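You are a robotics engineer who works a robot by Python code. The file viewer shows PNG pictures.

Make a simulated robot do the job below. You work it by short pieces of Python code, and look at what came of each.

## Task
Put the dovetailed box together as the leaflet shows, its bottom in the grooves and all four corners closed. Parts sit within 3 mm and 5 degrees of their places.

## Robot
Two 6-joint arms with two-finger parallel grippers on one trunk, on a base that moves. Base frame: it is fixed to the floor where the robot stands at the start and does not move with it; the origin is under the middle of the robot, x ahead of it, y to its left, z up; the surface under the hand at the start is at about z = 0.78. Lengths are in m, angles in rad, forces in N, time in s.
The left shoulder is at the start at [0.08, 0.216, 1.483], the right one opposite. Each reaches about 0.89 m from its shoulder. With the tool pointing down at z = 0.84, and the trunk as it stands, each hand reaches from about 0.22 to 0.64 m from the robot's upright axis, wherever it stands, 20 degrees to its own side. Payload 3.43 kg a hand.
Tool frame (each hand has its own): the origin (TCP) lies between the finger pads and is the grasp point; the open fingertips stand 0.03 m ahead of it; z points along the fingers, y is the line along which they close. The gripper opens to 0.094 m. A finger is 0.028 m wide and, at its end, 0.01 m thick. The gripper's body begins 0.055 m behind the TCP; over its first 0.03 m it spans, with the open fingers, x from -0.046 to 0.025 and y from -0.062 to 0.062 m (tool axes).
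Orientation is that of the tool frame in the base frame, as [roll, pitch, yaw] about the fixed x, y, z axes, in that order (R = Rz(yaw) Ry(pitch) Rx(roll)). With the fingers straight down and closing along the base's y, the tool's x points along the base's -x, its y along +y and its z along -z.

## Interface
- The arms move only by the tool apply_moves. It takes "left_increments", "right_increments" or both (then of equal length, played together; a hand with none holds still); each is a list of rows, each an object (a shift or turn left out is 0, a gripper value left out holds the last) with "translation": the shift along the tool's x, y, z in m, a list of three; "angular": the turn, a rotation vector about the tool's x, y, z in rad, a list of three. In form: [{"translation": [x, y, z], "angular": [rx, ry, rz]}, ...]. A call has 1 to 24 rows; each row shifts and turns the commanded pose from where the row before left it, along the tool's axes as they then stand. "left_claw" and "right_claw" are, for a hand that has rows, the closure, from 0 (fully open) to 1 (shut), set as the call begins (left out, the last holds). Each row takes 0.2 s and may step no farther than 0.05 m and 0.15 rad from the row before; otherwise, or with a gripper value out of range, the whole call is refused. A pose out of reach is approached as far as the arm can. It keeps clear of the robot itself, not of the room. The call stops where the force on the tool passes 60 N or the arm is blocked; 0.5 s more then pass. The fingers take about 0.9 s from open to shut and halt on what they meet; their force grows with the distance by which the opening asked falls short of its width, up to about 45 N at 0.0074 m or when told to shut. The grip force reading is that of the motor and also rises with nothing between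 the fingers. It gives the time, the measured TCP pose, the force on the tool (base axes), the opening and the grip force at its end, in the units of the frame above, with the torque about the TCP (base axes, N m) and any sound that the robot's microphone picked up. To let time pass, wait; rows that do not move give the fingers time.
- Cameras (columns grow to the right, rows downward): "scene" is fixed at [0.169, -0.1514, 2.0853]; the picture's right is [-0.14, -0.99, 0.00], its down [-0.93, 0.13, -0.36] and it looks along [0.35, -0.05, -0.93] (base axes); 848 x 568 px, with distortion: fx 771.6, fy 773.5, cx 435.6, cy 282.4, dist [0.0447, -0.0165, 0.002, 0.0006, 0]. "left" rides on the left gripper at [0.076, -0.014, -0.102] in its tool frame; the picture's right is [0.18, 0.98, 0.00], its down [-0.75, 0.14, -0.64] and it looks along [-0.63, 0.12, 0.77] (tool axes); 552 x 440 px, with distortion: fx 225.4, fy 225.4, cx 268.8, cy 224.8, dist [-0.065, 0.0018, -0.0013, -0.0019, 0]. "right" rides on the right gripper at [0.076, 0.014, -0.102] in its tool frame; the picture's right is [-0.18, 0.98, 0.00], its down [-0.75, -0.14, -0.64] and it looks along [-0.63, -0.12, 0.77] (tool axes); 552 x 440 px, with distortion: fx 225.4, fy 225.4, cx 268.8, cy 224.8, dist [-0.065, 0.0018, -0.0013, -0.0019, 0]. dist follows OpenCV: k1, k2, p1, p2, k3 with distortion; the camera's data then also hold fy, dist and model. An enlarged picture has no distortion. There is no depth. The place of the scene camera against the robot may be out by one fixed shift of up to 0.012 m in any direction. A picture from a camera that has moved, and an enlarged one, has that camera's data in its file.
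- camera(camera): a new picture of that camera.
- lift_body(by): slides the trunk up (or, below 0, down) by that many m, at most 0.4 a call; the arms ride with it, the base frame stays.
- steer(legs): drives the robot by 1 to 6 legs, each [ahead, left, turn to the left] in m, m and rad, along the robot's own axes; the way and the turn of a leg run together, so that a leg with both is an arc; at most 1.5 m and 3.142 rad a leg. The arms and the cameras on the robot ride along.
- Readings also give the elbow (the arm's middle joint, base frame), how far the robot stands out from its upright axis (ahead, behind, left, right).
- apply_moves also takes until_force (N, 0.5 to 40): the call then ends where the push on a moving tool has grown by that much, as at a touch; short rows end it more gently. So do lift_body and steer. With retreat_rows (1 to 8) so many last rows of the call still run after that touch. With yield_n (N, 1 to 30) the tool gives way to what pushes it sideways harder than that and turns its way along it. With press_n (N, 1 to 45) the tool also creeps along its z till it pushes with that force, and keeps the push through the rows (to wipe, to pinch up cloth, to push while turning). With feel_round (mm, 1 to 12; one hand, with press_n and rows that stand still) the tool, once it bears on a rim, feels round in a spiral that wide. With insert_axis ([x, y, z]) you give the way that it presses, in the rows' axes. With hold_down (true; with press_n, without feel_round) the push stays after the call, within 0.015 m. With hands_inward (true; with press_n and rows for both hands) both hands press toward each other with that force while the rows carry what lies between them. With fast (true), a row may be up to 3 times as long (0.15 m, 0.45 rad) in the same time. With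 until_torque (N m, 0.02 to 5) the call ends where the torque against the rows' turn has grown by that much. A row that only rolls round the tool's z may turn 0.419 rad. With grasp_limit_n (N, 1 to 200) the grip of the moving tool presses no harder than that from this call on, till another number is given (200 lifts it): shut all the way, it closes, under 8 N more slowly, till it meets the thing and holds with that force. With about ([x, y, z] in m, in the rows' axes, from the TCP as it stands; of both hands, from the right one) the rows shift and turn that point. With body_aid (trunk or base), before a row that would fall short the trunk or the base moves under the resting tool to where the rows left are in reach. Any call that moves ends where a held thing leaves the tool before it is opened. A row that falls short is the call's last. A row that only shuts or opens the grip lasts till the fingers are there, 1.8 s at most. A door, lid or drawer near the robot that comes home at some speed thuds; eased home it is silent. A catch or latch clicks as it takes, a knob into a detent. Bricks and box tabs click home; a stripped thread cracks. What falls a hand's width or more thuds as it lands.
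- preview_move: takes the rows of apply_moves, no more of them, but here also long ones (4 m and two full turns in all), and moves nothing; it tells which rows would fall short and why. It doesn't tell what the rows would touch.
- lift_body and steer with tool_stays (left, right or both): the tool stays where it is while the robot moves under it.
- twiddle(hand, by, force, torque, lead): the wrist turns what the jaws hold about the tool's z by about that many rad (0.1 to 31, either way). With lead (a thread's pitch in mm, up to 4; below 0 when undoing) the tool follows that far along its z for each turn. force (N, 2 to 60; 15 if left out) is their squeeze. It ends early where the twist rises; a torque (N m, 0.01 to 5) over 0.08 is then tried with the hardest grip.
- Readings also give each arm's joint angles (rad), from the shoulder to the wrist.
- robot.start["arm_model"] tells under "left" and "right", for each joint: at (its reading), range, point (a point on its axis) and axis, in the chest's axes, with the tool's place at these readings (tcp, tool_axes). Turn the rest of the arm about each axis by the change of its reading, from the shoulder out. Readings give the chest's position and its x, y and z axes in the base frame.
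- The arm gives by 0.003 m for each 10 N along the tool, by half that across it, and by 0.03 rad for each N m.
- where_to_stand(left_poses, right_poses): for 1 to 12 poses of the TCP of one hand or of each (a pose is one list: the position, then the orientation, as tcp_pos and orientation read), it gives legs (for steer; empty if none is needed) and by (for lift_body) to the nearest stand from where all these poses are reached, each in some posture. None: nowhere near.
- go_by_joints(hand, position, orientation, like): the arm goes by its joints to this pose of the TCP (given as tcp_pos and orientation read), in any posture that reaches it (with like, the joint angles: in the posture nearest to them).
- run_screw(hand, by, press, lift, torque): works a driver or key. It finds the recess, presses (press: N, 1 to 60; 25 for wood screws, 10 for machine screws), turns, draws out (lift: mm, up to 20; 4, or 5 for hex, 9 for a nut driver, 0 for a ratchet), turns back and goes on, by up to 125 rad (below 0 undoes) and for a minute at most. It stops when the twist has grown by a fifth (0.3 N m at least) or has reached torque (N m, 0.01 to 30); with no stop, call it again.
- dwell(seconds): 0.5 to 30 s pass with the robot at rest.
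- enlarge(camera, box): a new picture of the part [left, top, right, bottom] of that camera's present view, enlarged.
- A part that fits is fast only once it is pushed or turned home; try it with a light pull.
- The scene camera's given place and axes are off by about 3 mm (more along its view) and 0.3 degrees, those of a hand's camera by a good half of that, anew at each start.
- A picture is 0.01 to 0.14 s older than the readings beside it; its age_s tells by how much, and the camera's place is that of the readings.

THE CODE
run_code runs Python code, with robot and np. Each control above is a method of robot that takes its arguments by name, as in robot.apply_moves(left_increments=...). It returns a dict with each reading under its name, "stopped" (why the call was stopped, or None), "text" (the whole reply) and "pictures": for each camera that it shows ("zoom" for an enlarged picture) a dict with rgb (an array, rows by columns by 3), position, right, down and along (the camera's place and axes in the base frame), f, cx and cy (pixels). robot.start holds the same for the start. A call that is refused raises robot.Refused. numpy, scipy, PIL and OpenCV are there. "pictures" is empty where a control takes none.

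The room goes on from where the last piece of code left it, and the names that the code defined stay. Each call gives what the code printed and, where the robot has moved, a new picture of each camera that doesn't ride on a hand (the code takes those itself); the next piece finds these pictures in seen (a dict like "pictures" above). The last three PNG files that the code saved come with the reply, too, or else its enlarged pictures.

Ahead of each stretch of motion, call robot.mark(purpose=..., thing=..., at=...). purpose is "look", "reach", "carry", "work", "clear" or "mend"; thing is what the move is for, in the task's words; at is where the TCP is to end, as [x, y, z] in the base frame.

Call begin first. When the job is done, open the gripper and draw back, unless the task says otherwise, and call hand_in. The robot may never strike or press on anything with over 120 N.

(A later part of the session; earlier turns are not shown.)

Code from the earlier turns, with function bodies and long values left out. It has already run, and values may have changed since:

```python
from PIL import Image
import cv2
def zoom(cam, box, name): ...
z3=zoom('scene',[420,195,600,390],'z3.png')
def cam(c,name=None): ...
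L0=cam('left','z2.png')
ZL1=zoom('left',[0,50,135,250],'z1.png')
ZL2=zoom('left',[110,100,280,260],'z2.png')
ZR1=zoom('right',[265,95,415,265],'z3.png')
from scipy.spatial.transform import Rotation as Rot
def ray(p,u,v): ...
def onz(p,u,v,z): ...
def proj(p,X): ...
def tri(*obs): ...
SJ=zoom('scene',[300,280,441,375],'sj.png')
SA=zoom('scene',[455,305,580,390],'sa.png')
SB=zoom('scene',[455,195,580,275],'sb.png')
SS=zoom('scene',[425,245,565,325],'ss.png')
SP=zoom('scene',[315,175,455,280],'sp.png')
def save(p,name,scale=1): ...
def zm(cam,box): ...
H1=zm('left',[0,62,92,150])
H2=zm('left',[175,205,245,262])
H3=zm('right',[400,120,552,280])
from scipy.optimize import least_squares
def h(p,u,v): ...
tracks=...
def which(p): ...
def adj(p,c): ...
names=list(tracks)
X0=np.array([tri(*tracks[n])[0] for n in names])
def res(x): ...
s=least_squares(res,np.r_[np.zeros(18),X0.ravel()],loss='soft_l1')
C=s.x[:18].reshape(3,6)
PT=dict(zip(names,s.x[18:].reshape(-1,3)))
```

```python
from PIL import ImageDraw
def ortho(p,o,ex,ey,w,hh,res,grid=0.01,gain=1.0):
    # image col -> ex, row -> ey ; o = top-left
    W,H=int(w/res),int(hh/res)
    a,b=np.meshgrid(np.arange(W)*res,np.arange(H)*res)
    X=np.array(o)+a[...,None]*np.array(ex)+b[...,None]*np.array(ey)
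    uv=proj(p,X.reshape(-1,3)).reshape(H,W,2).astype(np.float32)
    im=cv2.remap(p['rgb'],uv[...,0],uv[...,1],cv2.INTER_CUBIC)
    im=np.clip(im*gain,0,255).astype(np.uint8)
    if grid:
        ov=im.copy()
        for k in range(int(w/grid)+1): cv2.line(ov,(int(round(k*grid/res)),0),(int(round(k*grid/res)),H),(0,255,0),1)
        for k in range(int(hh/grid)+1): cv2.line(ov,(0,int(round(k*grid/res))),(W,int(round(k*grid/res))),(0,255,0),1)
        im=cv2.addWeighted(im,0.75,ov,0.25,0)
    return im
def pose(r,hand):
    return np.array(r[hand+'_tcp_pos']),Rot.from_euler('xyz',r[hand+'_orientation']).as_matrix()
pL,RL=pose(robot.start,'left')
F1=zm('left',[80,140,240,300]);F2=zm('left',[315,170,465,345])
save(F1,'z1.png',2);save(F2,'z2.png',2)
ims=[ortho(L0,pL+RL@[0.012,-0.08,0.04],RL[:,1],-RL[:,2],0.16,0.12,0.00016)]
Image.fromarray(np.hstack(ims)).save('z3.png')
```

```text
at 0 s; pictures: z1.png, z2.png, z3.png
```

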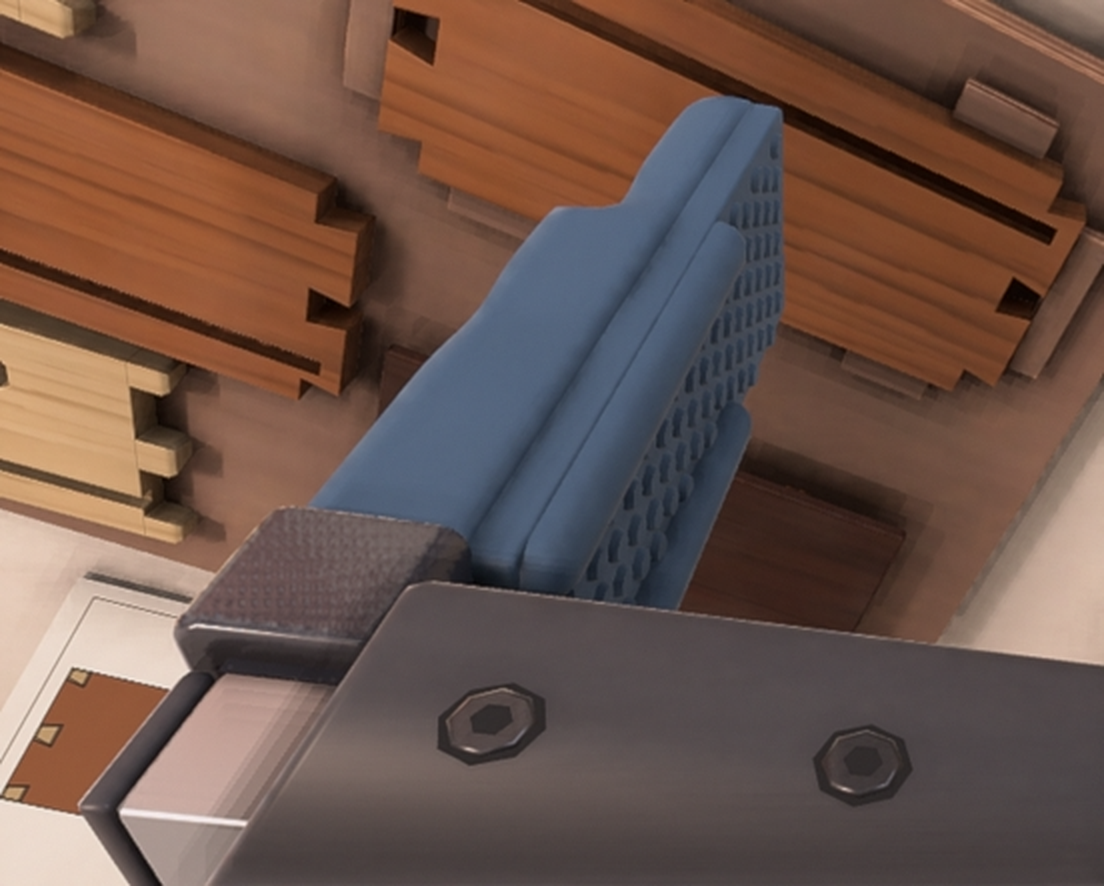

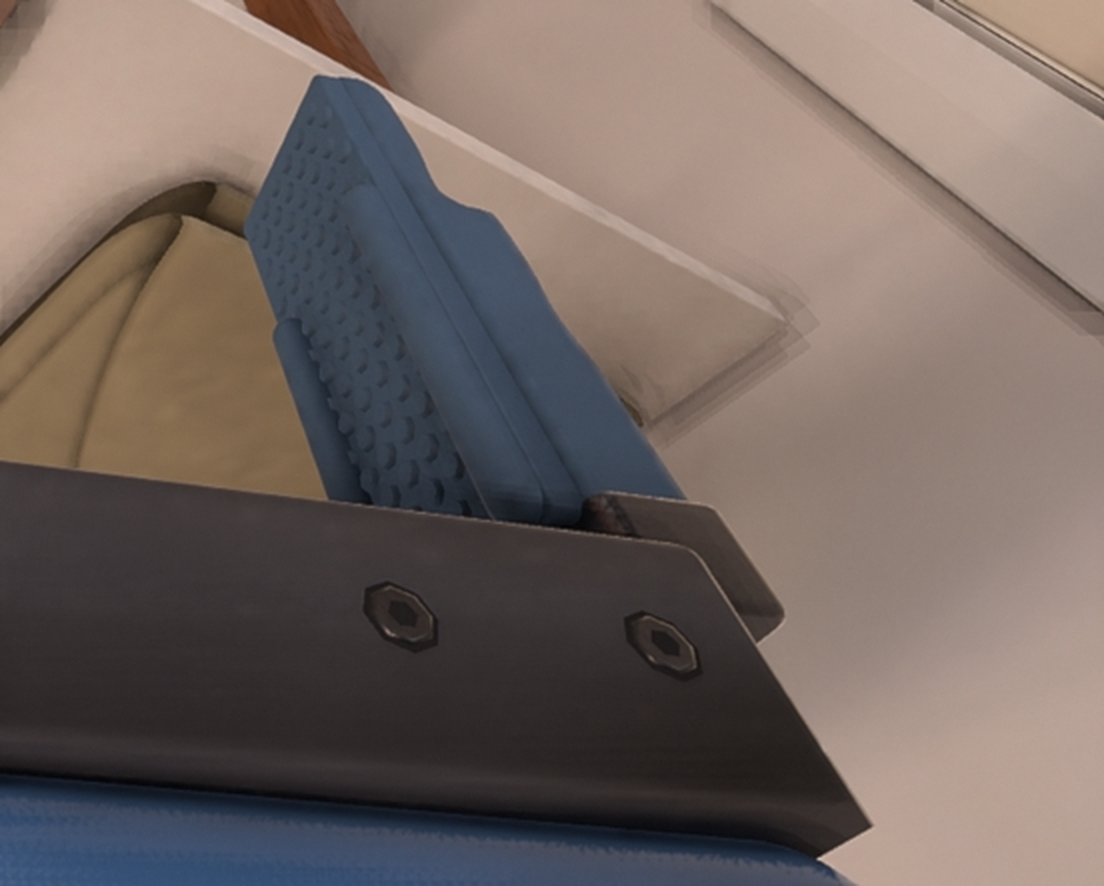

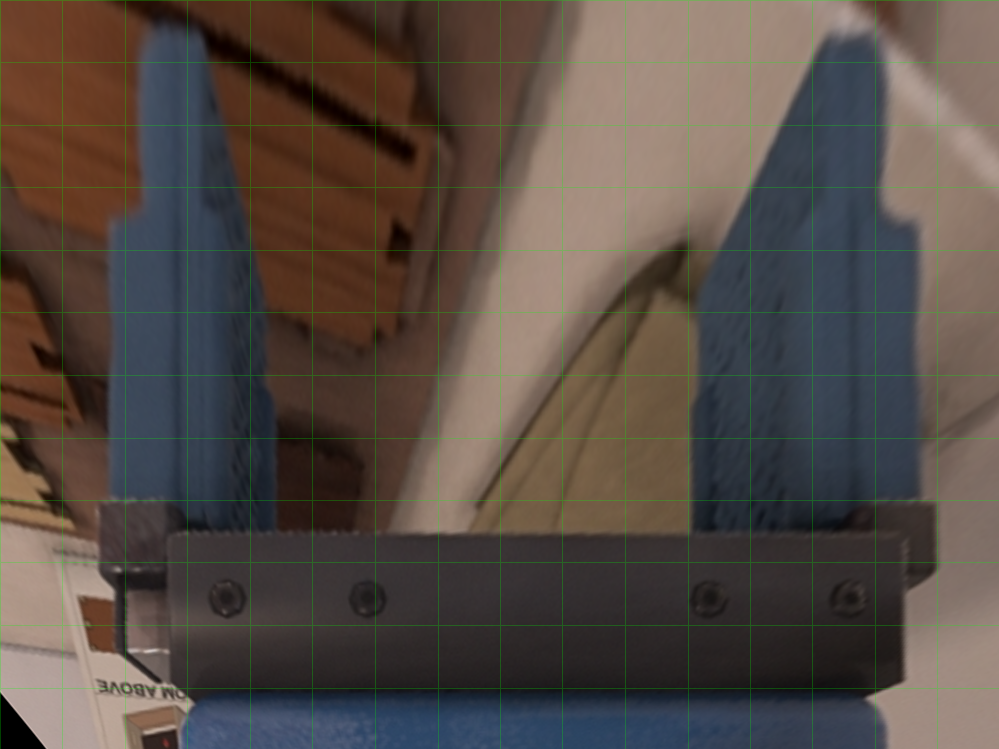

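```python
d=PT['J_Lf']-PT['J_Rf']; psi=np.arctan2(-d[0],d[1]); print(np.degrees(psi))
U=np.array([np.cos(psi),np.sin(psi),0]);V=np.array([-np.sin(psi),np.cos(psi),0]);Z=np.array([0,0,1.])
M=np.stack([U,V,Z],1)
for n in names: print(n,PT[n]@M)
def top(p,u1,v1,z,w,hh,res=0.00025,c=None,**k):
    q=adj(p,C[0]) if c is None else (adj(p,c))
    return ortho(q,M@[u1,v1,z],-V,-U,w,hh,res,**k)
Image.fromarray(top(SJ,0.67,0.20,0.81,0.23,0.13,0.0002)).save('z1.png')
Image.fromarray(top(SP,0.88,0.20,0.8148,0.23,0.18,0.0002,gain=1.6)).save('z2.png')
SALL=zm('scene',[290,160,600,410])
Image.fromarray(top(SALL,0.92,0.26,0.81,0.58,0.42,0.0005,grid=0.02)).save('z3.png')
```

```text
-17.289235348021826
J_Rn [ 0.5599 -0.0018  0.8099]
J_Rgf [ 0.5811 -0.0068  0.81  ]
J_Rgn [ 0.575  -0.007   0.8099]
J_Rnf [ 0.6124 -0.0018  0.81  ]
J_Rnn [ 0.5975 -0.0016  0.81  ]
J_Rtf [ 0.6403 -0.0134  0.81  ]
J_Rsf [ 0.6391 -0.0016  0.81  ]
J_Rf [ 0.6499 -0.0012  0.81  ]
J_Lnf [0.6127 0.1748 0.81  ]
J_Lnn [0.5976 0.1744 0.81  ]
J_Lf [0.6499 0.174  0.81  ]
J_Lsf [0.6394 0.1742 0.81  ]
J_Ltf [0.6412 0.1863 0.81  ]
A_gLf [ 0.585  -0.1063  0.8097]
A_gLn [ 0.5785 -0.1064  0.8097]
A_gRf [ 0.5868 -0.242   0.8097]
A_h1 [ 0.64   -0.1485  0.8098]
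A_h2 [ 0.6405 -0.1985  0.8098]
A_h3 [ 0.6219 -0.1991  0.8098]
A_h4 [ 0.6209 -0.1488  0.8098]
A_Lf [ 0.6533 -0.1054  0.8098]
S_sRn [ 0.6831 -0.2038  0.8098]
S_tRn [ 0.6809 -0.2157  0.8097]
S_gRf [ 0.7478 -0.2097  0.8098]
S_gLf [ 0.7478 -0.0219  0.8098]
B_h [ 0.7926 -0.1739  0.8097]
P_Ln [0.7213 0.1837 0.8148]
M_Ln [0.5308 0.2215 0.7962]
M_Rf [ 0.8897 -0.2789  0.7973]
at 0 s; pictures: z1.png, z2.png, z3.png
```

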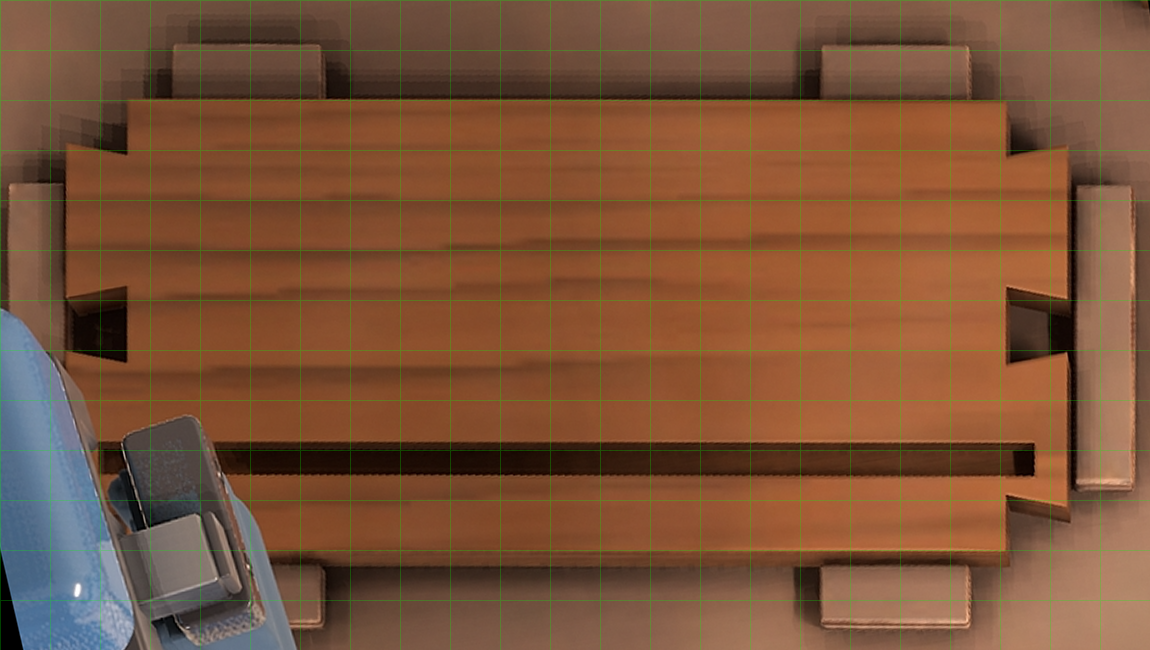

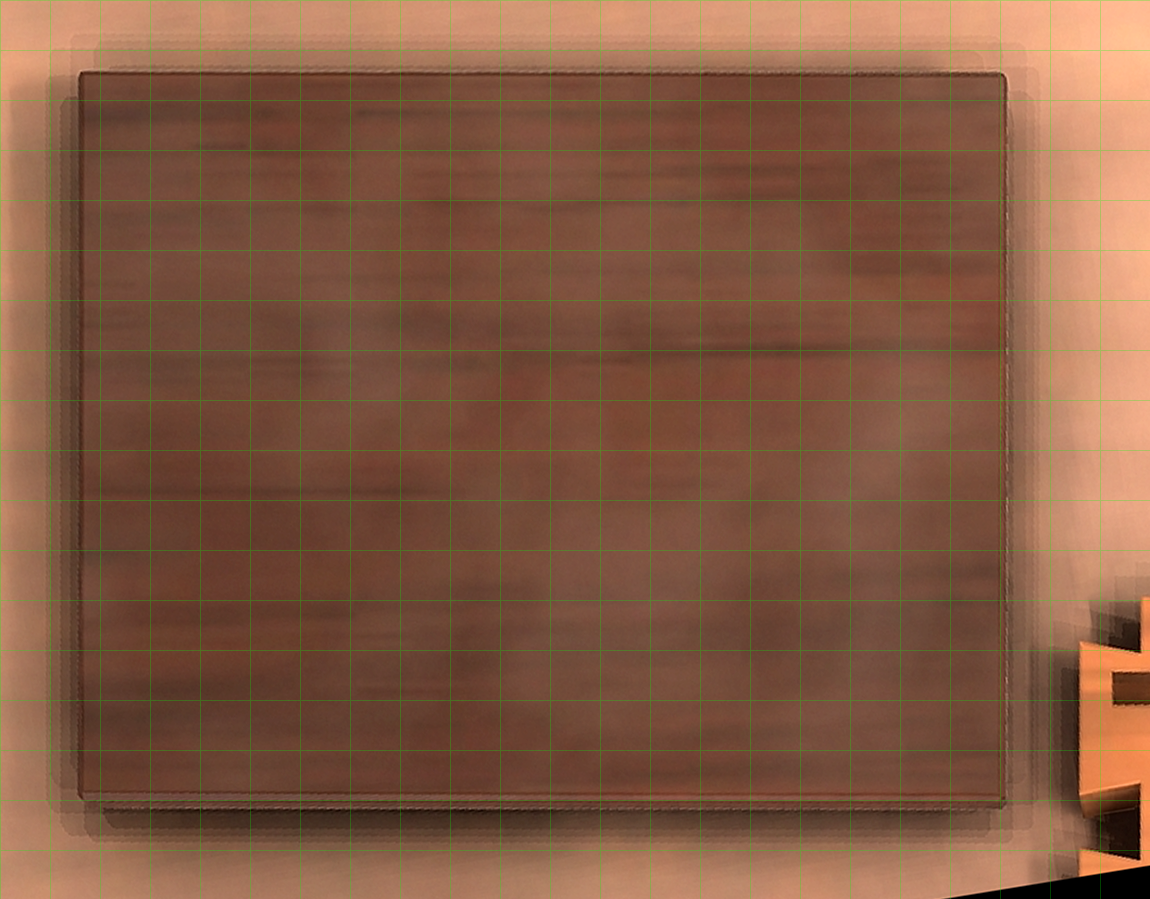

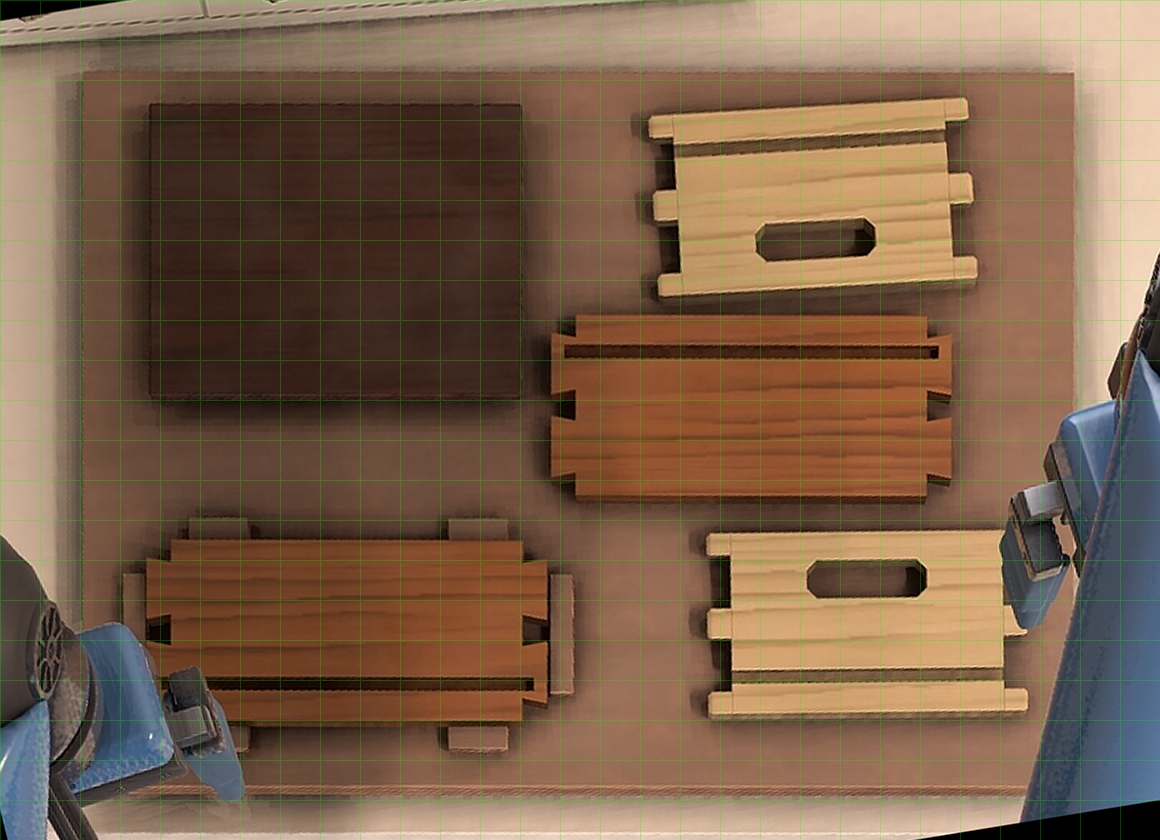

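```python
AM=robot.start['arm_model']
ACT=[0,1,3,4,5,6]
def rod(a,t):
    K=np.array([[0,-a[2],a[1]],[a[2],0,-a[0]],[-a[1],a[0],0]]);return np.eye(3)+np.sin(t)*K+(1-np.cos(t))*K@K
MOD={}
for hd in('left','right'):
    m=AM[hd];ax=np.array(m['axis']);n=np.linalg.norm(ax,axis=1);n[n==0]=1
    Rt=np.array(m['tool_axes']).T;uu,_,vt=np.linalg.svd(Rt)
    MOD[hd]=dict(at=np.array(m['at']),ax=ax/n[:,None],pt=np.array(m['point']),rg=np.array(m['range']),tcp=np.array(m['tcp']),R=uu@vt)
def fk(hd,q):
    m=MOD[hd];R=np.eye(3);t=np.zeros(3);P=[];A=[]
    for i in ACT:
        P.append(R@m['pt'][i]+t);A.append(R@m['ax'][i])
        Ri=rod(m['ax'][i],q[i]-m['at'][i]);t=t+R@(m['pt'][i]-Ri@m['pt'][i]);R=R@Ri
    return R@m['tcp']+t,R@m['R'],np.array(P),np.array(A)
def Rz(a): return rod(np.array([0,0,1.]),a)
def ik(hd,p,R,q0,st,it=40):
    B=Rz(st[2]);pc=B.T@(p-np.array([st[0],st[1],st[3]]));Rc=B.T@R;q=np.array(q0,float)
    for k in range(it):
        x,Rx,P,A=fk(hd,q)
        e=np.r_[pc-x,0.2*cv2.Rodrigues(Rc@Rx.T)[0].ravel()]
        if np.linalg.norm(e)<2e-5:break
        J=np.vstack([np.cross(A,x-P).T,0.2*A.T])
        dq=np.linalg.solve(J.T@J+1e-5*np.eye(6),J.T@e);dq*=min(1,0.3/np.abs(dq).max())
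        q[ACT]+=dq
    return q,np.linalg.norm(e),(B@P.T).T+[st[0],st[1],st[3]]
def margin(hd,q):
    rg=MOD[hd]['rg'][ACT];return np.minimum(q[ACT]-rg[:,0],rg[:,1]-q[ACT])
def W(u,v,z): return M@np.array([u,v,z])
def frame(z,y):
    z=z/np.linalg.norm(z);y=y-z*(y@z);y/=np.linalg.norm(y);return np.stack([np.cross(y,z),y,z],1)
rad=np.radians
def track(hd,keys,q0,st,n=8,verbose=False):
    q=np.array(q0,float);out=[];worst=9;emax=0;jump=0
    for (n0,p0,R0),(n1,p1,R1) in zip(keys[:-1],keys[1:]):
        rv=Rot.from_matrix(R0.T@R1).as_rotvec();k=max(2,int(np.linalg.norm(rv)/0.15)+1,int(np.linalg.norm(p1-p0)/0.05)+1);mm=9;jj=0
        for s_ in np.linspace(0,1,k+1)[1:]:
            qn,e,P=ik(hd,p0+(p1-p0)*s_,R0@Rot.from_rotvec(rv*s_).as_matrix(),q,st)
            jj=max(jj,np.abs(qn-q).max());q=qn;mm=min(mm,margin(hd,q).min());emax=max(emax,e)
        worst=min(worst,mm);jump=max(jump,jj)
        if verbose: print(f'{n1:8s}',np.round(q[ACT],2),'marg %.2f jump %.2f err %.4f'%(mm,jj,e),'elbow',np.round(P[2]@M,2),'wrist',np.round(P[4]@M,2))
    return worst,emax,jump,q
al=rad(55)
Rpick=frame(V*np.sin(al)-Z*np.cos(al),U)
RplA=rod(U,-np.pi/2)@Rpick
RplB=rod((Z-V)/np.sqrt(2),np.pi)@Rpick
RmidB=frame(V*np.sin(rad(45))-Z*np.cos(rad(45)),U)
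def rk(sg):
    Rm=RmidB@Rz(sg*np.pi/2)
    return [('s',*pose(robot.start,'right')),('preB',W(.825,-.235,.90),Rpick),('B',W(.825,-.235,.83),Rpick),('upB',W(.825,-.235,.93),Rpick),('mid',W(.7,-.05,1.02),Rm),
    ('overL',W(.605,.16,1.0),RplB),('L',W(.605,.16,.96),RplB),('back',W(.605,.1,1.03),RplB),('mid',W(.6,-.08,1.02),Rm),('preA',W(.61,-.25,.9),Rpick),('A',W(.61,-.25,.83),Rpick),('upA',W(.61,-.25,.93),Rpick),('overR',W(.605,.01,1.0),RplA),('R',W(.605,.01,.96),RplA)]
qR0=MOD['right']['at'];qL0=MOD['left']['at']
for st in ([0,0,0,1.4],[*W(.17,-.03,0)[:2],psi,1.40],[*W(.17,.05,0)[:2],psi,1.40]):
  for sg in(1,-1):
    print(st,sg)
    ks=rk(sg);B=Rz(st[2]);x,Rx,_,_=fk('right',qR0);ks[0]=('s',B@x+[st[0],st[1],st[3]],B@Rx)
    track('right',ks,qR0,st,verbose=True)
```

```text
-0.06  1.49] wrist [ 0.61 -0.02  1.2 ]
mid      [ 0.39  1.65 -1.21  1.09 -0.92 -1.  ] marg -1.24 jump 0.11 err 0.0000 elbow [ 0.5  -0.22  1.47] wrist [ 0.6  -0.22  1.16]
preA     [ 0.77  1.13 -0.41  0.84 -1.38  0.64] marg -1.19 jump 0.16 err 0.0000 elbow [ 0.45 -0.34  1.28] wrist [ 0.61 -0.42  1.02]
A        [ 0.77  0.66  0.43  0.81 -1.63  0.92] marg -0.20 jump 0.60 err 0.0101 elbow [ 0.4  -0.31  1.17] wrist [ 0.6  -0.41  0.95]
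upA      [ 0.77  0.52  1.    0.89 -1.91  1.24] marg 0.10 jump 0.24 err 0.0000 elbow [ 0.33 -0.28  1.1 ] wrist [ 0.61 -0.42  1.05]
overR    [-0.29  0.62  1.19 -0.59 -2.1   1.93] marg -0.09 jump 0.21 err 0.0000 elbow [ 0.34 -0.05  1.13] wrist [0.6  0.13 1.17]
R        [-0.29  0.61  1.08 -0.55 -2.    2.  ] marg -0.05 jump 0.06 err 0.0000 elbow [ 0.34 -0.05  1.13] wrist [0.6  0.13 1.13]
[np.float64(0.15340296632487457), np.float64(-0.0791677328381292), np.float64(-0.30175408197516856), 1.4] 1
preB     [ 0.27  1.03 -0.06  0.9  -1.4   0.94] marg -0.10 jump 0.55 err 0.0234 elbow [ 0.54 -0.33  1.2 ] wrist [ 0.81 -0.4   1.03]
B        [ 0.27  0.95 -0.06  0.88 -1.33  0.89] marg -0.10 jump 0.04 err 0.0602 elbow [ 0.53 -0.32  1.18] wrist [ 0.78 -0.39  0.99]
upB      [ 0.27  1.07 -0.06  0.91 -1.43  0.96] marg -0.10 jump 0.04 err 0.0090 elbow [ 0.55 -0.33  1.21] wrist [ 0.82 -0.4   1.05]
mid      [-0.11  1.66 -1.24  1.27 -0.83  2.15] marg -1.28 jump 0.24 err 0.0000 elbow [ 0.6  -0.21  1.47] wrist [ 0.7  -0.19  1.16]
overL    [-0.68  1.67 -1.23  1.53 -0.46  3.97] marg -1.37 jump 0.23 err 0.0000 elbow [ 0.53 -0.02  1.47] wrist [0.61 0.04 1.17]
L        [-0.68  1.56 -1.14  1.57 -0.46  3.92] marg -1.22 jump 0.05 err 0.0000 elbow [ 0.53 -0.02  1.43] wrist [0.61 0.04 1.13]
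back     [-0.57  1.77 -1.42  1.59 -0.5   3.78] marg -1.46 jump 0.15 err 0.0000 elbow [ 0.54 -0.06  1.51] wrist [ 0.61 -0.02  1.2 ]
mid      [-0.06  1.7  -1.6   1.52 -0.79  1.72] marg -1.64 jump 0.25 err 0.0000 elbow [ 0.6  -0.22  1.48] wrist [ 0.6  -0.22  1.16]
preA     [ 0.45  1.29 -1.04  0.99 -1.08  0.25] marg -1.61 jump 0.18 err 0.0000 elbow [ 0.57 -0.4   1.33] wrist [ 0.61 -0.42  1.02]
A        [ 0.45  1.08 -0.76  0.96 -1.12  0.31] marg -0.95 jump 0.15 err 0.0000 elbow [ 0.55 -0.39  1.26] wrist [ 0.61 -0.42  0.95]
upA      [ 0.45  1.37 -1.14  1.   -1.07  0.24] marg -1.18 jump 0.14 err 0.0000 elbow [ 0.58 -0.4   1.37] wrist [ 0.61 -0.42  1.05]
overR    [-0.81  1.6  -0.98 -0.45 -1.13  2.68] marg -1.58 jump 0.81 err 0.0000 elbow [0.5  0.02 1.45] wrist [0.6  0.13 1.17]
R        [-0.81  1.5  -0.89 -0.45 -1.12  2.69] marg -0.97 jump 0.05 err 0.0000 elbow [0.5  0.02 1.41] wrist [0.6  0.13 1.13]
[np.float64(0.15340296632487457), np.float64(-0.0791677328381292), np.float64(-0.30175408197516856), 1.4] -1
preB     [ 0.27  1.03 -0.06  0.9  -1.4   0.94] marg -0.10 jump 0.55 err 0.0234 elbow [ 0.54 -0.33  1.2 ] wrist [ 0.81 -0.4   1.03]
B        [ 0.27  0.95 -0.06  0.88 -1.33  0.89] marg -0.10 jump 0.04 err 0.0602 elbow [ 0.53 -0.32  1.18] wrist [ 0.78 -0.39  0.99]
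upB      [ 0.27  1.07 -0.06  0.91 -1.43  0.96] marg -0.10 jump 0.04 err 0.0090 elbow [ 0.55 -0.33  1.21] wrist [ 0.82 -0.4   1.05]
mid      [-0.11  1.66 -1.24  1.27 -0.83 -0.99] marg -1.28 jump 0.24 err 0.0000 elbow [ 0.6  -0.21  1.47] wrist [ 0.7  -0.19  1.16]
overL    [-0.68  1.67 -1.23  1.53 -0.46 -2.32] marg -1.32 jump 0.13 err 0.0000 elbow [ 0.53 -0.02  1.47] wrist [0.61 0.04 1.17]
L        [-0.68  1.56 -1.14  1.57 -0.46 -2.36] marg -1.22 jump 0.05 err 0.0000 elbow [ 0.53 -0.02  1.43] wrist [0.61 0.04 1.13]
back     [-0.57  1.77 -1.42  1.59 -0.5  -2.5 ] marg -1.46 jump 0.15 err 0.0000 elbow [ 0.54 -0.06  1.51] wrist [ 0.61 -0.02  1.2 ]
mid      [-0.06  1.7  -1.6   1.52 -0.79 -1.42] marg -1.63 jump 0.11 err 0.0000 elbow [ 0.6  -0.22  1.48] wrist [ 0.6  -0.22  1.16]
preA     [ 0.45  1.29 -1.04  0.99 -1.08  0.25] marg -1.60 jump 0.15 err 0.0000 elbow [ 0.57 -0.4   1.33] wrist [ 0.61 -0.42  1.02]
A        [ 0.45  1.08 -0.76  0.96 -1.12  0.31] marg -0.95 jump 0.15 err 0.0000 elbow [ 0.55 -0.39  1.26] wrist [ 0.61 -0.42  0.95]
upA      [ 0.45  1.37 -1.14  1.   -1.07  0.24] marg -1.18 jump 0.14 err 0.0000 elbow [ 0.58 -0.4   1.37] wrist [ 0.61 -0.42  1.05]
overR    [-0.81  1.6  -0.98 -0.45 -1.13  2.68] marg -1.58 jump 0.81 err 0.0000 elbow [0.5  0.02 1.45] wrist [0.6  0.13 1.17]
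R        [-0.81  1.5  -0.89 -0.45 -1.12  2.69] marg -0.97 jump 0.05 err 0.0000 elbow [0.5  0.02 1.41] wrist [0.6  0.13 1.13]
[np.float64(0.17717860550000405), np.float64(-0.0027824005955183226), np.float64(-0.30175408197516856), 1.4] 1
preB     [ 0.39  0.83  0.4   0.83 -1.67  1.06] marg -0.04 jump 0.31 err 0.0475 elbow [ 0.55 -0.29  1.23] wrist [ 0.79 -0.39  1.04]
B        [ 0.39  0.76  0.4   0.79 -1.62  1.01] marg 0.36 jump 0.04 err 0.0853 elbow [ 0.53 -0.28  1.2 ] wrist [ 0.76 -0.38  1.  ]
upB      [ 0.39  0.87  0.4   0.84 -1.7   1.09] marg 0.31 jump 0.04 err 0.0325 elbow [ 0.55 -0.29  1.24] wrist [ 0.8  -0.39  1.06]
mid      [ 0.07  0.31  1.69  0.85 -1.91  3.41] marg -0.41 jump 0.26 err 0.0000 elbow [ 0.4  -0.18  1.07] wrist [ 0.7  -0.19  1.16]
overL    [-0.53  0.21  1.84  0.52 -1.69  5.4 ] marg -2.40 jump 0.18 err 0.0000 elbow [ 0.35 -0.11  1.05] wrist [0.61 0.04 1.17]
L        [-0.53  0.18  1.75  0.52 -1.59  5.34] marg -2.37 jump 0.05 err 0.0000 elbow [ 0.34 -0.11  1.05] wrist [0.61 0.04 1.13]
back     [-0.39  0.18  1.99  0.58 -1.85  5.36] marg -2.36 jump 0.13 err 0.0000 elbow [ 0.34 -0.13  1.05] wrist [ 0.61 -0.02  1.2 ]
mid      [ 0.17  0.07  2.02  0.9  -2.04  3.42] marg -2.19 jump 0.18 err 0.0000 elbow [ 0.31 -0.18  1.04] wrist [ 0.6  -0.22  1.16]
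preA     [ 0.61  0.24  1.32  0.86 -2.05  1.18] marg -0.21 jump 0.21 err 0.0000 elbow [ 0.35 -0.24  1.06] wrist [ 0.61 -0.42  1.02]
A        [ 0.61  0.3   1.01  0.78 -1.88  0.98] marg 0.03 jump 0.17 err 0.0000 elbow [ 0.37 -0.25  1.06] wrist [ 0.61 -0.42  0.95]
upA      [ 0.61  0.23  1.42  0.9  -2.12  1.27] marg -0.11 jump 0.16 err 0.0000 elbow [ 0.35 -0.23  1.06] wrist [ 0.61 -0.42  1.05]
overR    [-0.69  0.34  1.65 -0.64 -2.3   1.9 ] marg -0.30 jump 0.18 err 0.0000 elbow [ 0.37 -0.07  1.07] wrist [0.6  0.13 1.17]
R        [-0.69  0.31  1.57 -0.58 -2.21  1.98] marg -0.25 jump 0.05 err 0.0000 elbow [ 0.36 -0.07  1.07] wrist [0.6  0.13 1.13]
[np.float64(0.17717860550000405), np.float64(-0.0027824005955183226), np.float64(-0.30175408197516856), 1.4] -1
preB     [ 0.39  0.83  0.4   0.83 -1.67  1.06] marg -0.04 jump 0.31 err 0.0475 elbow [ 0.55 -0.29  1.23] wrist [ 0.79 -0.39  1.04]
B        [ 0.39  0.76  0.4   0.79 -1.62  1.01] marg 0.36 jump 0.04 err 0.0853 elbow [ 0.53 -0.28  1.2 ] wrist [ 0.76 -0.38  1.  ]
upB      [ 0.39  0.87  0.4   0.84 -1.7   1.09] marg 0.31 jump 0.04 err 0.0325 elbow [ 0.55 -0.29  1.24] wrist [ 0.8  -0.39  1.06]
mid      [ 0.07  0.31  1.68  0.85 -1.91  0.27] marg 0.09 jump 0.28 err 0.0000 elbow [ 0.4  -0.18  1.07] wrist [ 0.7  -0.19  1.16]
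overL    [-0.53  0.21  1.84  0.52 -1.69 -0.88] marg 0.10 jump 0.11 err 0.0000 elbow [ 0.35 -0.11  1.05] wrist [0.61 0.04 1.17]
L        [-0.53  0.18  1.75  0.52 -1.59 -0.94] marg 0.37 jump 0.05 err 0.0000 elbow [ 0.34 -0.11  1.05] wrist [0.61 0.04 1.13]
back     [-0.39  0.18  1.99  0.58 -1.85 -0.92] marg 0.16 jump 0.13 err 0.0000 elbow [ 0.34 -0.13  1.05] wrist [ 0.61 -0.02  1.2 ]
mid      [ 0.17  0.07  2.02  0.9  -2.04  0.28] marg -0.03 jump 0.11 err 0.0000 elbow [ 0.31 -0.18  1.04] wrist [ 0.6  -0.22  1.16]
preA     [ 0.61  0.24  1.32  0.86 -2.05  1.18] marg -0.08 jump 0.08 err 0.0000 elbow [ 0.35 -0.24  1.06] wrist [ 0.61 -0.42  1.02]
A        [ 0.61  0.3   1.01  0.78 -1.88  0.98] marg 0.03 jump 0.17 err 0.0000 elbow [ 0.37 -0.25  1.06] wrist [ 0.61 -0.42  0.95]
upA      [ 0.61  0.23  1.42  0.9  -2.12  1.27] marg -0.11 jump 0.16 err 0.0000 elbow [ 0.35 -0.23  1.06] wrist [ 0.61 -0.42  1.05]
overR    [-0.69  0.34  1.65 -0.64 -2.3   1.9 ] marg -0.30 jump 0.18 err 0.0000 elbow [ 0.37 -0.07  1.07] wrist [0.6  0.13 1.17]
R        [-0.69  0.31  1.57 -0.58 -2.21  1.98] marg -0.25 jump 0.05 err 0.0000 elbow [ 0.36 -0.07  1.07] wrist [0.6  0.13 1.13]
at 0 s; pictures: none, as the robot has not moved
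```

```python
m=MOD['right'];P_=m['pt']
L1=np.linalg.norm(P_[3]-P_[1]);L2=np.linalg.norm(P_[5]-P_[3]);LW=np.linalg.norm(m['tcp']-P_[5])
def elev(v): return np.arctan2(v[2],np.hypot(v[0],v[1]))
e1_0=elev(P_[3]-P_[1]);e2_0=elev(P_[5]-P_[3]);ef_0=elev(-m['ax'][4])
print(L1,L2,LW,np.degrees([e1_0,e2_0,ef_0]))
def aik(hd,p,R,st,flip=-1):
    m=MOD[hd];B=Rz(st[2]);pc=B.T@(p-np.array([st[0],st[1],st[3]]));Rc=B.T@R
    w=pc-LW*Rc[:,2]-m['pt'][1];r=np.hypot(w[0],w[1]);D=np.linalg.norm(w);yaw=np.arctan2(w[1],w[0])
    if D>L1+L2-1e-4 or D<abs(L1-L2)+1e-3: return None
    g=np.arccos((D*D-L1*L1-L2*L2)/(2*L1*L2));e1=np.arctan2(w[2],r)-np.arctan2(L2*np.sin(g),L1+L2*np.cos(g))
    mr=MOD['right']['at']
    q=np.zeros(7);q[0]=yaw if hd=='left' else -yaw;q[1]=mr[1]+e1-e1_0;q[3]=mr[3]+g-(e2_0-e1_0)
    q[5]=0;_,R0,_,A=fk(hd,q)
    z=Rc[:,2];f=R0[:,2];c=np.arccos(np.clip(z@f,-1,1));q[5]=flip*c
    z1=rod(A[4],q[5])@f;a=A[3];z1p=z1-a*(a@z1);zp=z-a*(a@z)
    q[4]=np.arctan2(a@np.cross(z1p,zp),z1p@zp)
    _,R1,_,A=fk(hd,q);a=A[5];q[6]=np.arctan2(a@np.cross(R1[:,0],Rc[:,0]),R1[:,0]@Rc[:,0])
    return q
print(aik('right',*pose(robot.start,'right'),[0,0,0,1.4828]),aik('left',*pose(robot.start,'left'),[0,0,0,1.4828]))
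def stand(bu,bv,hdg,h): return [*W(bu,bv,0)[:2],hdg,h]
def mg(hd,p,R,st):
    q=aik(hd,p,R,st)
    if q is None: return -1
    mm=margin(hd,q);mm[2]-=0.5
    return mm.min()
th=rad(14)
RP1=frame(U*np.cos(th)-Z*np.sin(th),Z);RP2=frame(U*np.cos(th)-Z*np.sin(th),-Z)
Rdn1=frame(-Z,U);Rdn2=frame(-Z,-U)
KEY={'B':('right',W(.825,-.225,.83),Rpick),'L':('right',W(.605,.16,.96),RplB),'Lup':('right',W(.605,.16,1.0),RplB),'A':('right',W(.61,-.245,.83),Rpick),'Aup':('right',W(.61,-.245,.93),Rpick),
'R':('right',W(.605,.01,.96),RplA),'Rup':('right',W(.605,.01,1.0),RplA),'P':('left',W(.69,.09,.865),RP1),'Pin':('left',W(.578,.087,.97),Rdn1),'Pup':('left',W(.578,.087,1.125),Rdn1),'top':('left',W(.605,.087,.98),Rdn1)}
hs=np.arange(1.1,1.51,0.02)
for bu in(0.1,0.15,0.2):
  for bv in(-0.1,-0.05,0,0.05):
    print(bu,bv,end=': ')
    for k,(hd,p,R) in KEY.items():
        ms=np.array([mg(hd,p,R,stand(bu,bv,psi,h_)) for h_ in hs]);ok=hs[ms>0.1]
        print(k,'%.2f-%.2f'%(ok[0],ok[-1]) if len(ok) else 'NO(%.2f)'%ms.max(),end=' | ')
    print()
```

```text
0.3642635447035566 0.31972638302148293 0.205 [-67.6089  17.1727 -23.8224]
[ 0.5209  0.2903  0.      1.6941 -0.0005 -1.9845 -0.5216] [-0.4592  0.3464  0.      1.6409 -0.0005 -1.9878  0.4595]
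0.1 -0.1: B 1.10-1.10 | L 1.14-1.50 | Lup 1.18-1.50 | A 1.24-1.44 | Aup 1.34-1.50 | R NO(0.06) | Rup NO(0.06) | P 1.24-1.44 | Pin 1.46-1.50 | Pup NO(-0.24) | top 1.48-1.50 | 
0.1 -0.05: B NO(0.00) | L 1.18-1.50 | Lup 1.22-1.50 | A 1.30-1.42 | Aup 1.40-1.50 | R 1.44-1.46 | Rup 1.48-1.50 | P 1.22-1.50 | Pin 1.46-1.50 | Pup NO(-0.23) | top 1.46-1.50 | 
0.1 0: B NO(-1.00) | L 1.22-1.50 | Lup 1.26-1.50 | A 1.32-1.42 | Aup 1.42-1.50 | R 1.46-1.50 | Rup 1.50-1.50 | P 1.20-1.48 | Pin 1.46-1.50 | Pup NO(-0.22) | top 1.46-1.50 | 
0.1 0.05: B NO(-1.00) | L 1.26-1.50 | Lup 1.30-1.50 | A 1.34-1.38 | Aup 1.44-1.48 | R 1.48-1.50 | Rup NO(0.08) | P 1.18-1.48 | Pin 1.46-1.50 | Pup NO(-0.20) | top 1.46-1.50 | 
0.15 -0.1: B 1.10-1.24 | L 1.16-1.50 | Lup 1.20-1.50 | A 1.28-1.48 | Aup 1.38-1.50 | R 1.46-1.46 | Rup 1.50-1.50 | P 1.28-1.46 | Pin 1.48-1.50 | Pup NO(-0.29) | top 1.48-1.50 | 
0.15 -0.05: B 1.12-1.22 | L 1.22-1.50 | Lup 1.26-1.50 | A 1.32-1.46 | Aup 1.42-1.50 | R 1.48-1.50 | Rup NO(0.04) | P 1.28-1.50 | Pin 1.48-1.50 | Pup NO(-0.28) | top 1.48-1.50 | 
0.15 0: B 1.14-1.18 | L 1.24-1.50 | Lup 1.28-1.50 | A 1.36-1.46 | Aup 1.46-1.50 | R 1.50-1.50 | Rup NO(-0.01) | P 1.26-1.50 | Pin 1.48-1.50 | Pup NO(-0.27) | top 1.48-1.50 | 
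0.15 0.05: B NO(0.10) | L 1.28-1.50 | Lup 1.32-1.50 | A 1.38-1.42 | Aup 1.48-1.50 | R NO(0.10) | Rup NO(-0.02) | P 1.24-1.50 | Pin 1.48-1.50 | Pup NO(-0.25) | top 1.48-1.50 | 
0.2 -0.1: B 1.14-1.32 | L 1.20-1.50 | Lup 1.24-1.50 | A 1.30-1.50 | Aup 1.40-1.50 | R 1.50-1.50 | Rup NO(0.00) | P 1.30-1.46 | Pin 1.50-1.50 | Pup NO(-0.32) | top 1.50-1.50 | 
0.2 -0.05: B 1.18-1.30 | L 1.24-1.50 | Lup 1.28-1.50 | A 1.36-1.50 | Aup 1.46-1.50 | R NO(0.06) | Rup NO(-0.06) | P 1.30-1.50 | Pin 1.50-1.50 | Pup NO(-0.32) | top 1.48-1.50 | 
0.2 0: B 1.22-1.28 | L 1.28-1.50 | Lup 1.32-1.50 | A 1.40-1.48 | Aup 1.50-1.50 | R NO(0.02) | Rup NO(-0.09) | P 1.28-1.50 | Pin 1.48-1.50 | Pup NO(-0.31) | top 1.48-1.50 | 
0.2 0.05: B 1.22-1.26 | L 1.34-1.50 | Lup 1.38-1.50 | A 1.42-1.46 | Aup NO(0.07) | R NO(0.02) | Rup NO(-0.09) | P 1.26-1.50 | Pin 1.48-1.50 | Pup NO(-0.29) | top 1.48-1.50 |
at 0 s; pictures: none, as the robot has not moved
```

```python
def keys(al,tl=0):
    Rp=frame(V*np.sin(al)-Z*np.cos(al),U);tb=V*np.sin(al)-Z*np.cos(al)
    RA=rod(U,-np.pi/2)@Rp;RB=rod((Z-V)/np.sqrt(2),np.pi)@Rp
    return {'B':('right',W(.825,-.225,.83),Rp),'L':('right',W(.605,.16,.955),RB),'Lup':('right',W(.605,.16,.985),RB),'A':('right',W(.61,-.245,.83),Rp),
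'R':('right',W(.605,.01,.955),RA),'Rup':('right',W(.605,.01,.985),RA),'P':('left',W(.69,.09,.865),RP1),'Pin':('left',W(.578,.087,.97),Rdn1),'Pup':('left',W(.578,.087,1.125),Rdn1),'top':('left',W(.605,.087,.98),Rdn1)}
def fastm(hd,p,R,bu,bv,hdg,h_):
    # vectorised margin on elbow and wrist pitch
    sg=1 if hd=='left' else -1
    su=bu+0.0797*np.cos(hdg)-sg*0.2157*np.sin(hdg);sv=bv+0.0797*np.sin(hdg)+sg*0.2157*np.cos(hdg)
    w=(p-LW*R[:,2])@M;z=R[:,2]@M
    du,dv,dz=w[0]-su,w[1]-sv,w[2]-h_;r=np.hypot(du,dv);D=np.hypot(r,dz)
    c=(D*D-L1*L1-L2*L2)/(2*L1*L2);g=np.arccos(np.clip(c,-1,1));e1=np.arctan2(dz,r)-np.arctan2(L2*np.sin(g),L1+L2*np.cos(g));ef=e1+g-ef_0-e2_0
    pit=np.arccos(np.cos(ef)*(du*z[0]+dv*z[1])/r+np.sin(ef)*z[2])
    return np.minimum(np.minimum(2.007-pit,(g-0.35)*0.5),pit-0.15)
BU,BV,HD,HH=np.meshgrid(np.arange(-0.1,0.22,0.01),np.arange(-0.3,0.3,0.01),rad(np.arange(-40,61,5)),np.arange(1.1,1.511,0.02),indexing='ij')
for al_ in(50,55,60):
    K=keys(rad(al_));mm={k:fastm(*v,BU,BV,HD,HH).max(-1) for k,v in K.items()}
    for grp in (list(K),['B','L','Lup','P'],['B','L','Lup','P','A','R','Rup'],['A','R','Rup','Pin','Pup','top']):
        t=np.min([mm[k] for k in grp],0);i=np.unravel_index(t.argmax(),t.shape)
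        print(al_,grp,'%.2f'%t.max(),np.round([BU[i][0],BV[i][0],np.degrees(HD[i][0])],2),{k:round(float(mm[k][i]),2) for k in grp})
```

```text
50 ['B', 'L', 'Lup', 'A', 'R', 'Rup', 'P', 'Pin', 'Pup', 'top'] 0.09 [ 0.03 -0.08 30.  ] {'B': 0.11, 'L': 0.49, 'Lup': 0.49, 'A': 0.26, 'R': 0.11, 'Rup': 0.09, 'P': 0.5, 'Pin': 0.22, 'Pup': 0.11, 'top': 0.18}
50 ['B', 'L', 'Lup', 'P'] 0.45 [ 0.21 -0.29 30.  ] {'B': 0.45, 'L': 0.5, 'Lup': 0.5, 'P': 0.77}
50 ['B', 'L', 'Lup', 'P', 'A', 'R', 'Rup'] 0.10 [ 0.09 -0.03 10.  ] {'B': 0.11, 'L': 0.49, 'Lup': 0.49, 'P': 0.74, 'A': 0.26, 'R': 0.11, 'Rup': 0.1}
50 ['A', 'R', 'Rup', 'Pin', 'Pup', 'top'] 0.15 [-0.    0.03 20.  ] {'A': 0.15, 'R': 0.15, 'Rup': 0.16, 'Pin': 0.2, 'Pup': 0.15, 'top': 0.16}
55 ['B', 'L', 'Lup', 'A', 'R', 'Rup', 'P', 'Pin', 'Pup', 'top'] 0.12 [ 0.02 -0.12 35.  ] {'B': 0.13, 'L': 0.46, 'Lup': 0.46, 'A': 0.24, 'R': 0.12, 'Rup': 0.12, 'P': 0.44, 'Pin': 0.19, 'Pup': 0.19, 'top': 0.13}
55 ['B', 'L', 'Lup', 'P'] 0.45 [ 0.21 -0.3  35.  ] {'B': 0.45, 'L': 0.47, 'Lup': 0.48, 'P': 0.73}
55 ['B', 'L', 'Lup', 'P', 'A', 'R', 'Rup'] 0.12 [-0.01 -0.17 50.  ] {'B': 0.13, 'L': 0.46, 'Lup': 0.46, 'P': 0.16, 'A': 0.23, 'R': 0.13, 'Rup': 0.12}
55 ['A', 'R', 'Rup', 'Pin', 'Pup', 'top'] 0.14 [-0.01  0.01 20.  ] {'A': 0.14, 'R': 0.16, 'Rup': 0.16, 'Pin': 0.2, 'Pup': 0.16, 'top': 0.16}
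60 ['B', 'L', 'Lup', 'A', 'R', 'Rup', 'P', 'Pin', 'Pup', 'top'] 0.13 [ 0.03 -0.15 35.  ] {'B': 0.16, 'L': 0.43, 'Lup': 0.42, 'A': 0.25, 'R': 0.13, 'Rup': 0.14, 'P': 0.46, 'Pin': 0.2, 'Pup': 0.16, 'top': 0.15}
60 ['B', 'L', 'Lup', 'P'] 0.43 [ 0.21 -0.3  35.  ] {'B': 0.43, 'L': 0.44, 'Lup': 0.44, 'P': 0.73}
60 ['B', 'L', 'Lup', 'P', 'A', 'R', 'Rup'] 0.14 [  0.21  -0.04 -20.  ] {'B': 0.14, 'L': 0.43, 'Lup': 0.43, 'P': 0.75, 'A': 0.24, 'R': 0.14, 'Rup': 0.14}
60 ['A', 'R', 'Rup', 'Pin', 'Pup', 'top'] 0.16 [-0.   -0.05 25.  ] {'A': 0.16, 'R': 0.16, 'Rup': 0.17, 'Pin': 0.2, 'Pup': 0.16, 'top': 0.17}
at 0 s; pictures: none, as the robot has not moved
```

```python
from scipy.ndimage import map_coordinates, gaussian_filter
# part outlines, local (a along length, b across width [groove at b<0], c normal; groove face at c=0, back at c=-T)
T=0.012
def side_edges(c=0):
    E=[]
    for s in(1,-1):
        E+=[((-0.085,s*0.045,c),(0.085,s*0.045,c))]
        for t in(1,-1):
            E+=[((s*0.088,t*0.0445,c),(s*0.088,t*0.035,c)),((s*0.1,t*0.0345,c),(s*0.1,t*0.0065,c)),((s*0.089,t*0.0342,c),(s*0.099,t*0.0358,c)),((s*0.089,t*0.0073,c),(s*0.099,t*0.0057,c))]
        E+=[((s*0.088,-0.0065,c),(s*0.088,0.0065,c))]
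    return E
GRV=lambda l:[((-l,-0.030,0),(l,-0.030,0)),((-l,-0.0235,0),(l,-0.0235,0))]
def end_edges(c=0):
    E=[((-0.066,s*0.045,c),(0.066,s*0.045,c)) for s in(1,-1)]
    for s in(1,-1):
        E+=[((s*0.068,0.009,c),(s*0.068,0.033,c)),((s*0.068,-0.009,c),(s*0.068,-0.022,c)),((s*0.030,0.018,c),(s*0.030,0.024,c))]
        for t in(1,-1): E+=[((s*0.069,t*0.0345,c),(s*0.077,t*0.0345,c)),((s*0.069,t*0.0072,c),(s*0.077,t*0.0072,c))]
    E+=[((-0.024,b,c),(0.024,b,c)) for b in(0.012,0.031)]
    return E
def overlay(p,parts,name=None,scale=2,col=(0,255,0)):
    im=cv2.resize(p['rgb'],None,fx=scale,fy=scale,interpolation=cv2.INTER_CUBIC)
    for E,(o,R) in parts:
        for a,b in E:
            pts=np.linspace(a,b,max(2,int(np.linalg.norm(np.subtract(a,b))/0.002)))@R.T+o
            for x,y in (proj(p,pts)+.5)*scale-.5:
                if abs(x)<5000 and abs(y)<5000: cv2.circle(im,(int(round(x)),int(round(y))),1,col,-1)
    if name: Image.fromarray(im).save(name)
    return im
def flat(u,v,z,yaw,far=False):
    # a = -V for groove-near parts so that (a,b,c) is right handed with b=+U
    R=np.stack([-V,U,Z],1)
    return W(u,v,z),Rz(yaw+(np.pi if far else 0))@R
PB=flat(0.8215,-0.1465,0.81,rad(3.0),True);PA=flat(0.609,-0.174,0.81,rad(0.6));PJ=flat(0.605,0.0864,0.81,0);PS=flat(0.7175,-0.116,0.81,0,True)
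overlay(adj(SB,C[0]),[(end_edges()+GRV(0.066),PB),(side_edges()+GRV(0.09),PS)],'z1.png',1.5)
overlay(adj(SA,C[0]),[(end_edges()+GRV(0.066),PA)],'z2.png',1.5)
overlay(adj(SJ,C[0]),[(side_edges()+GRV(0.09),PJ)],'z3.png',1.5);
```

```text
at 0 s; pictures: z1.png, z2.png, z3.png
```

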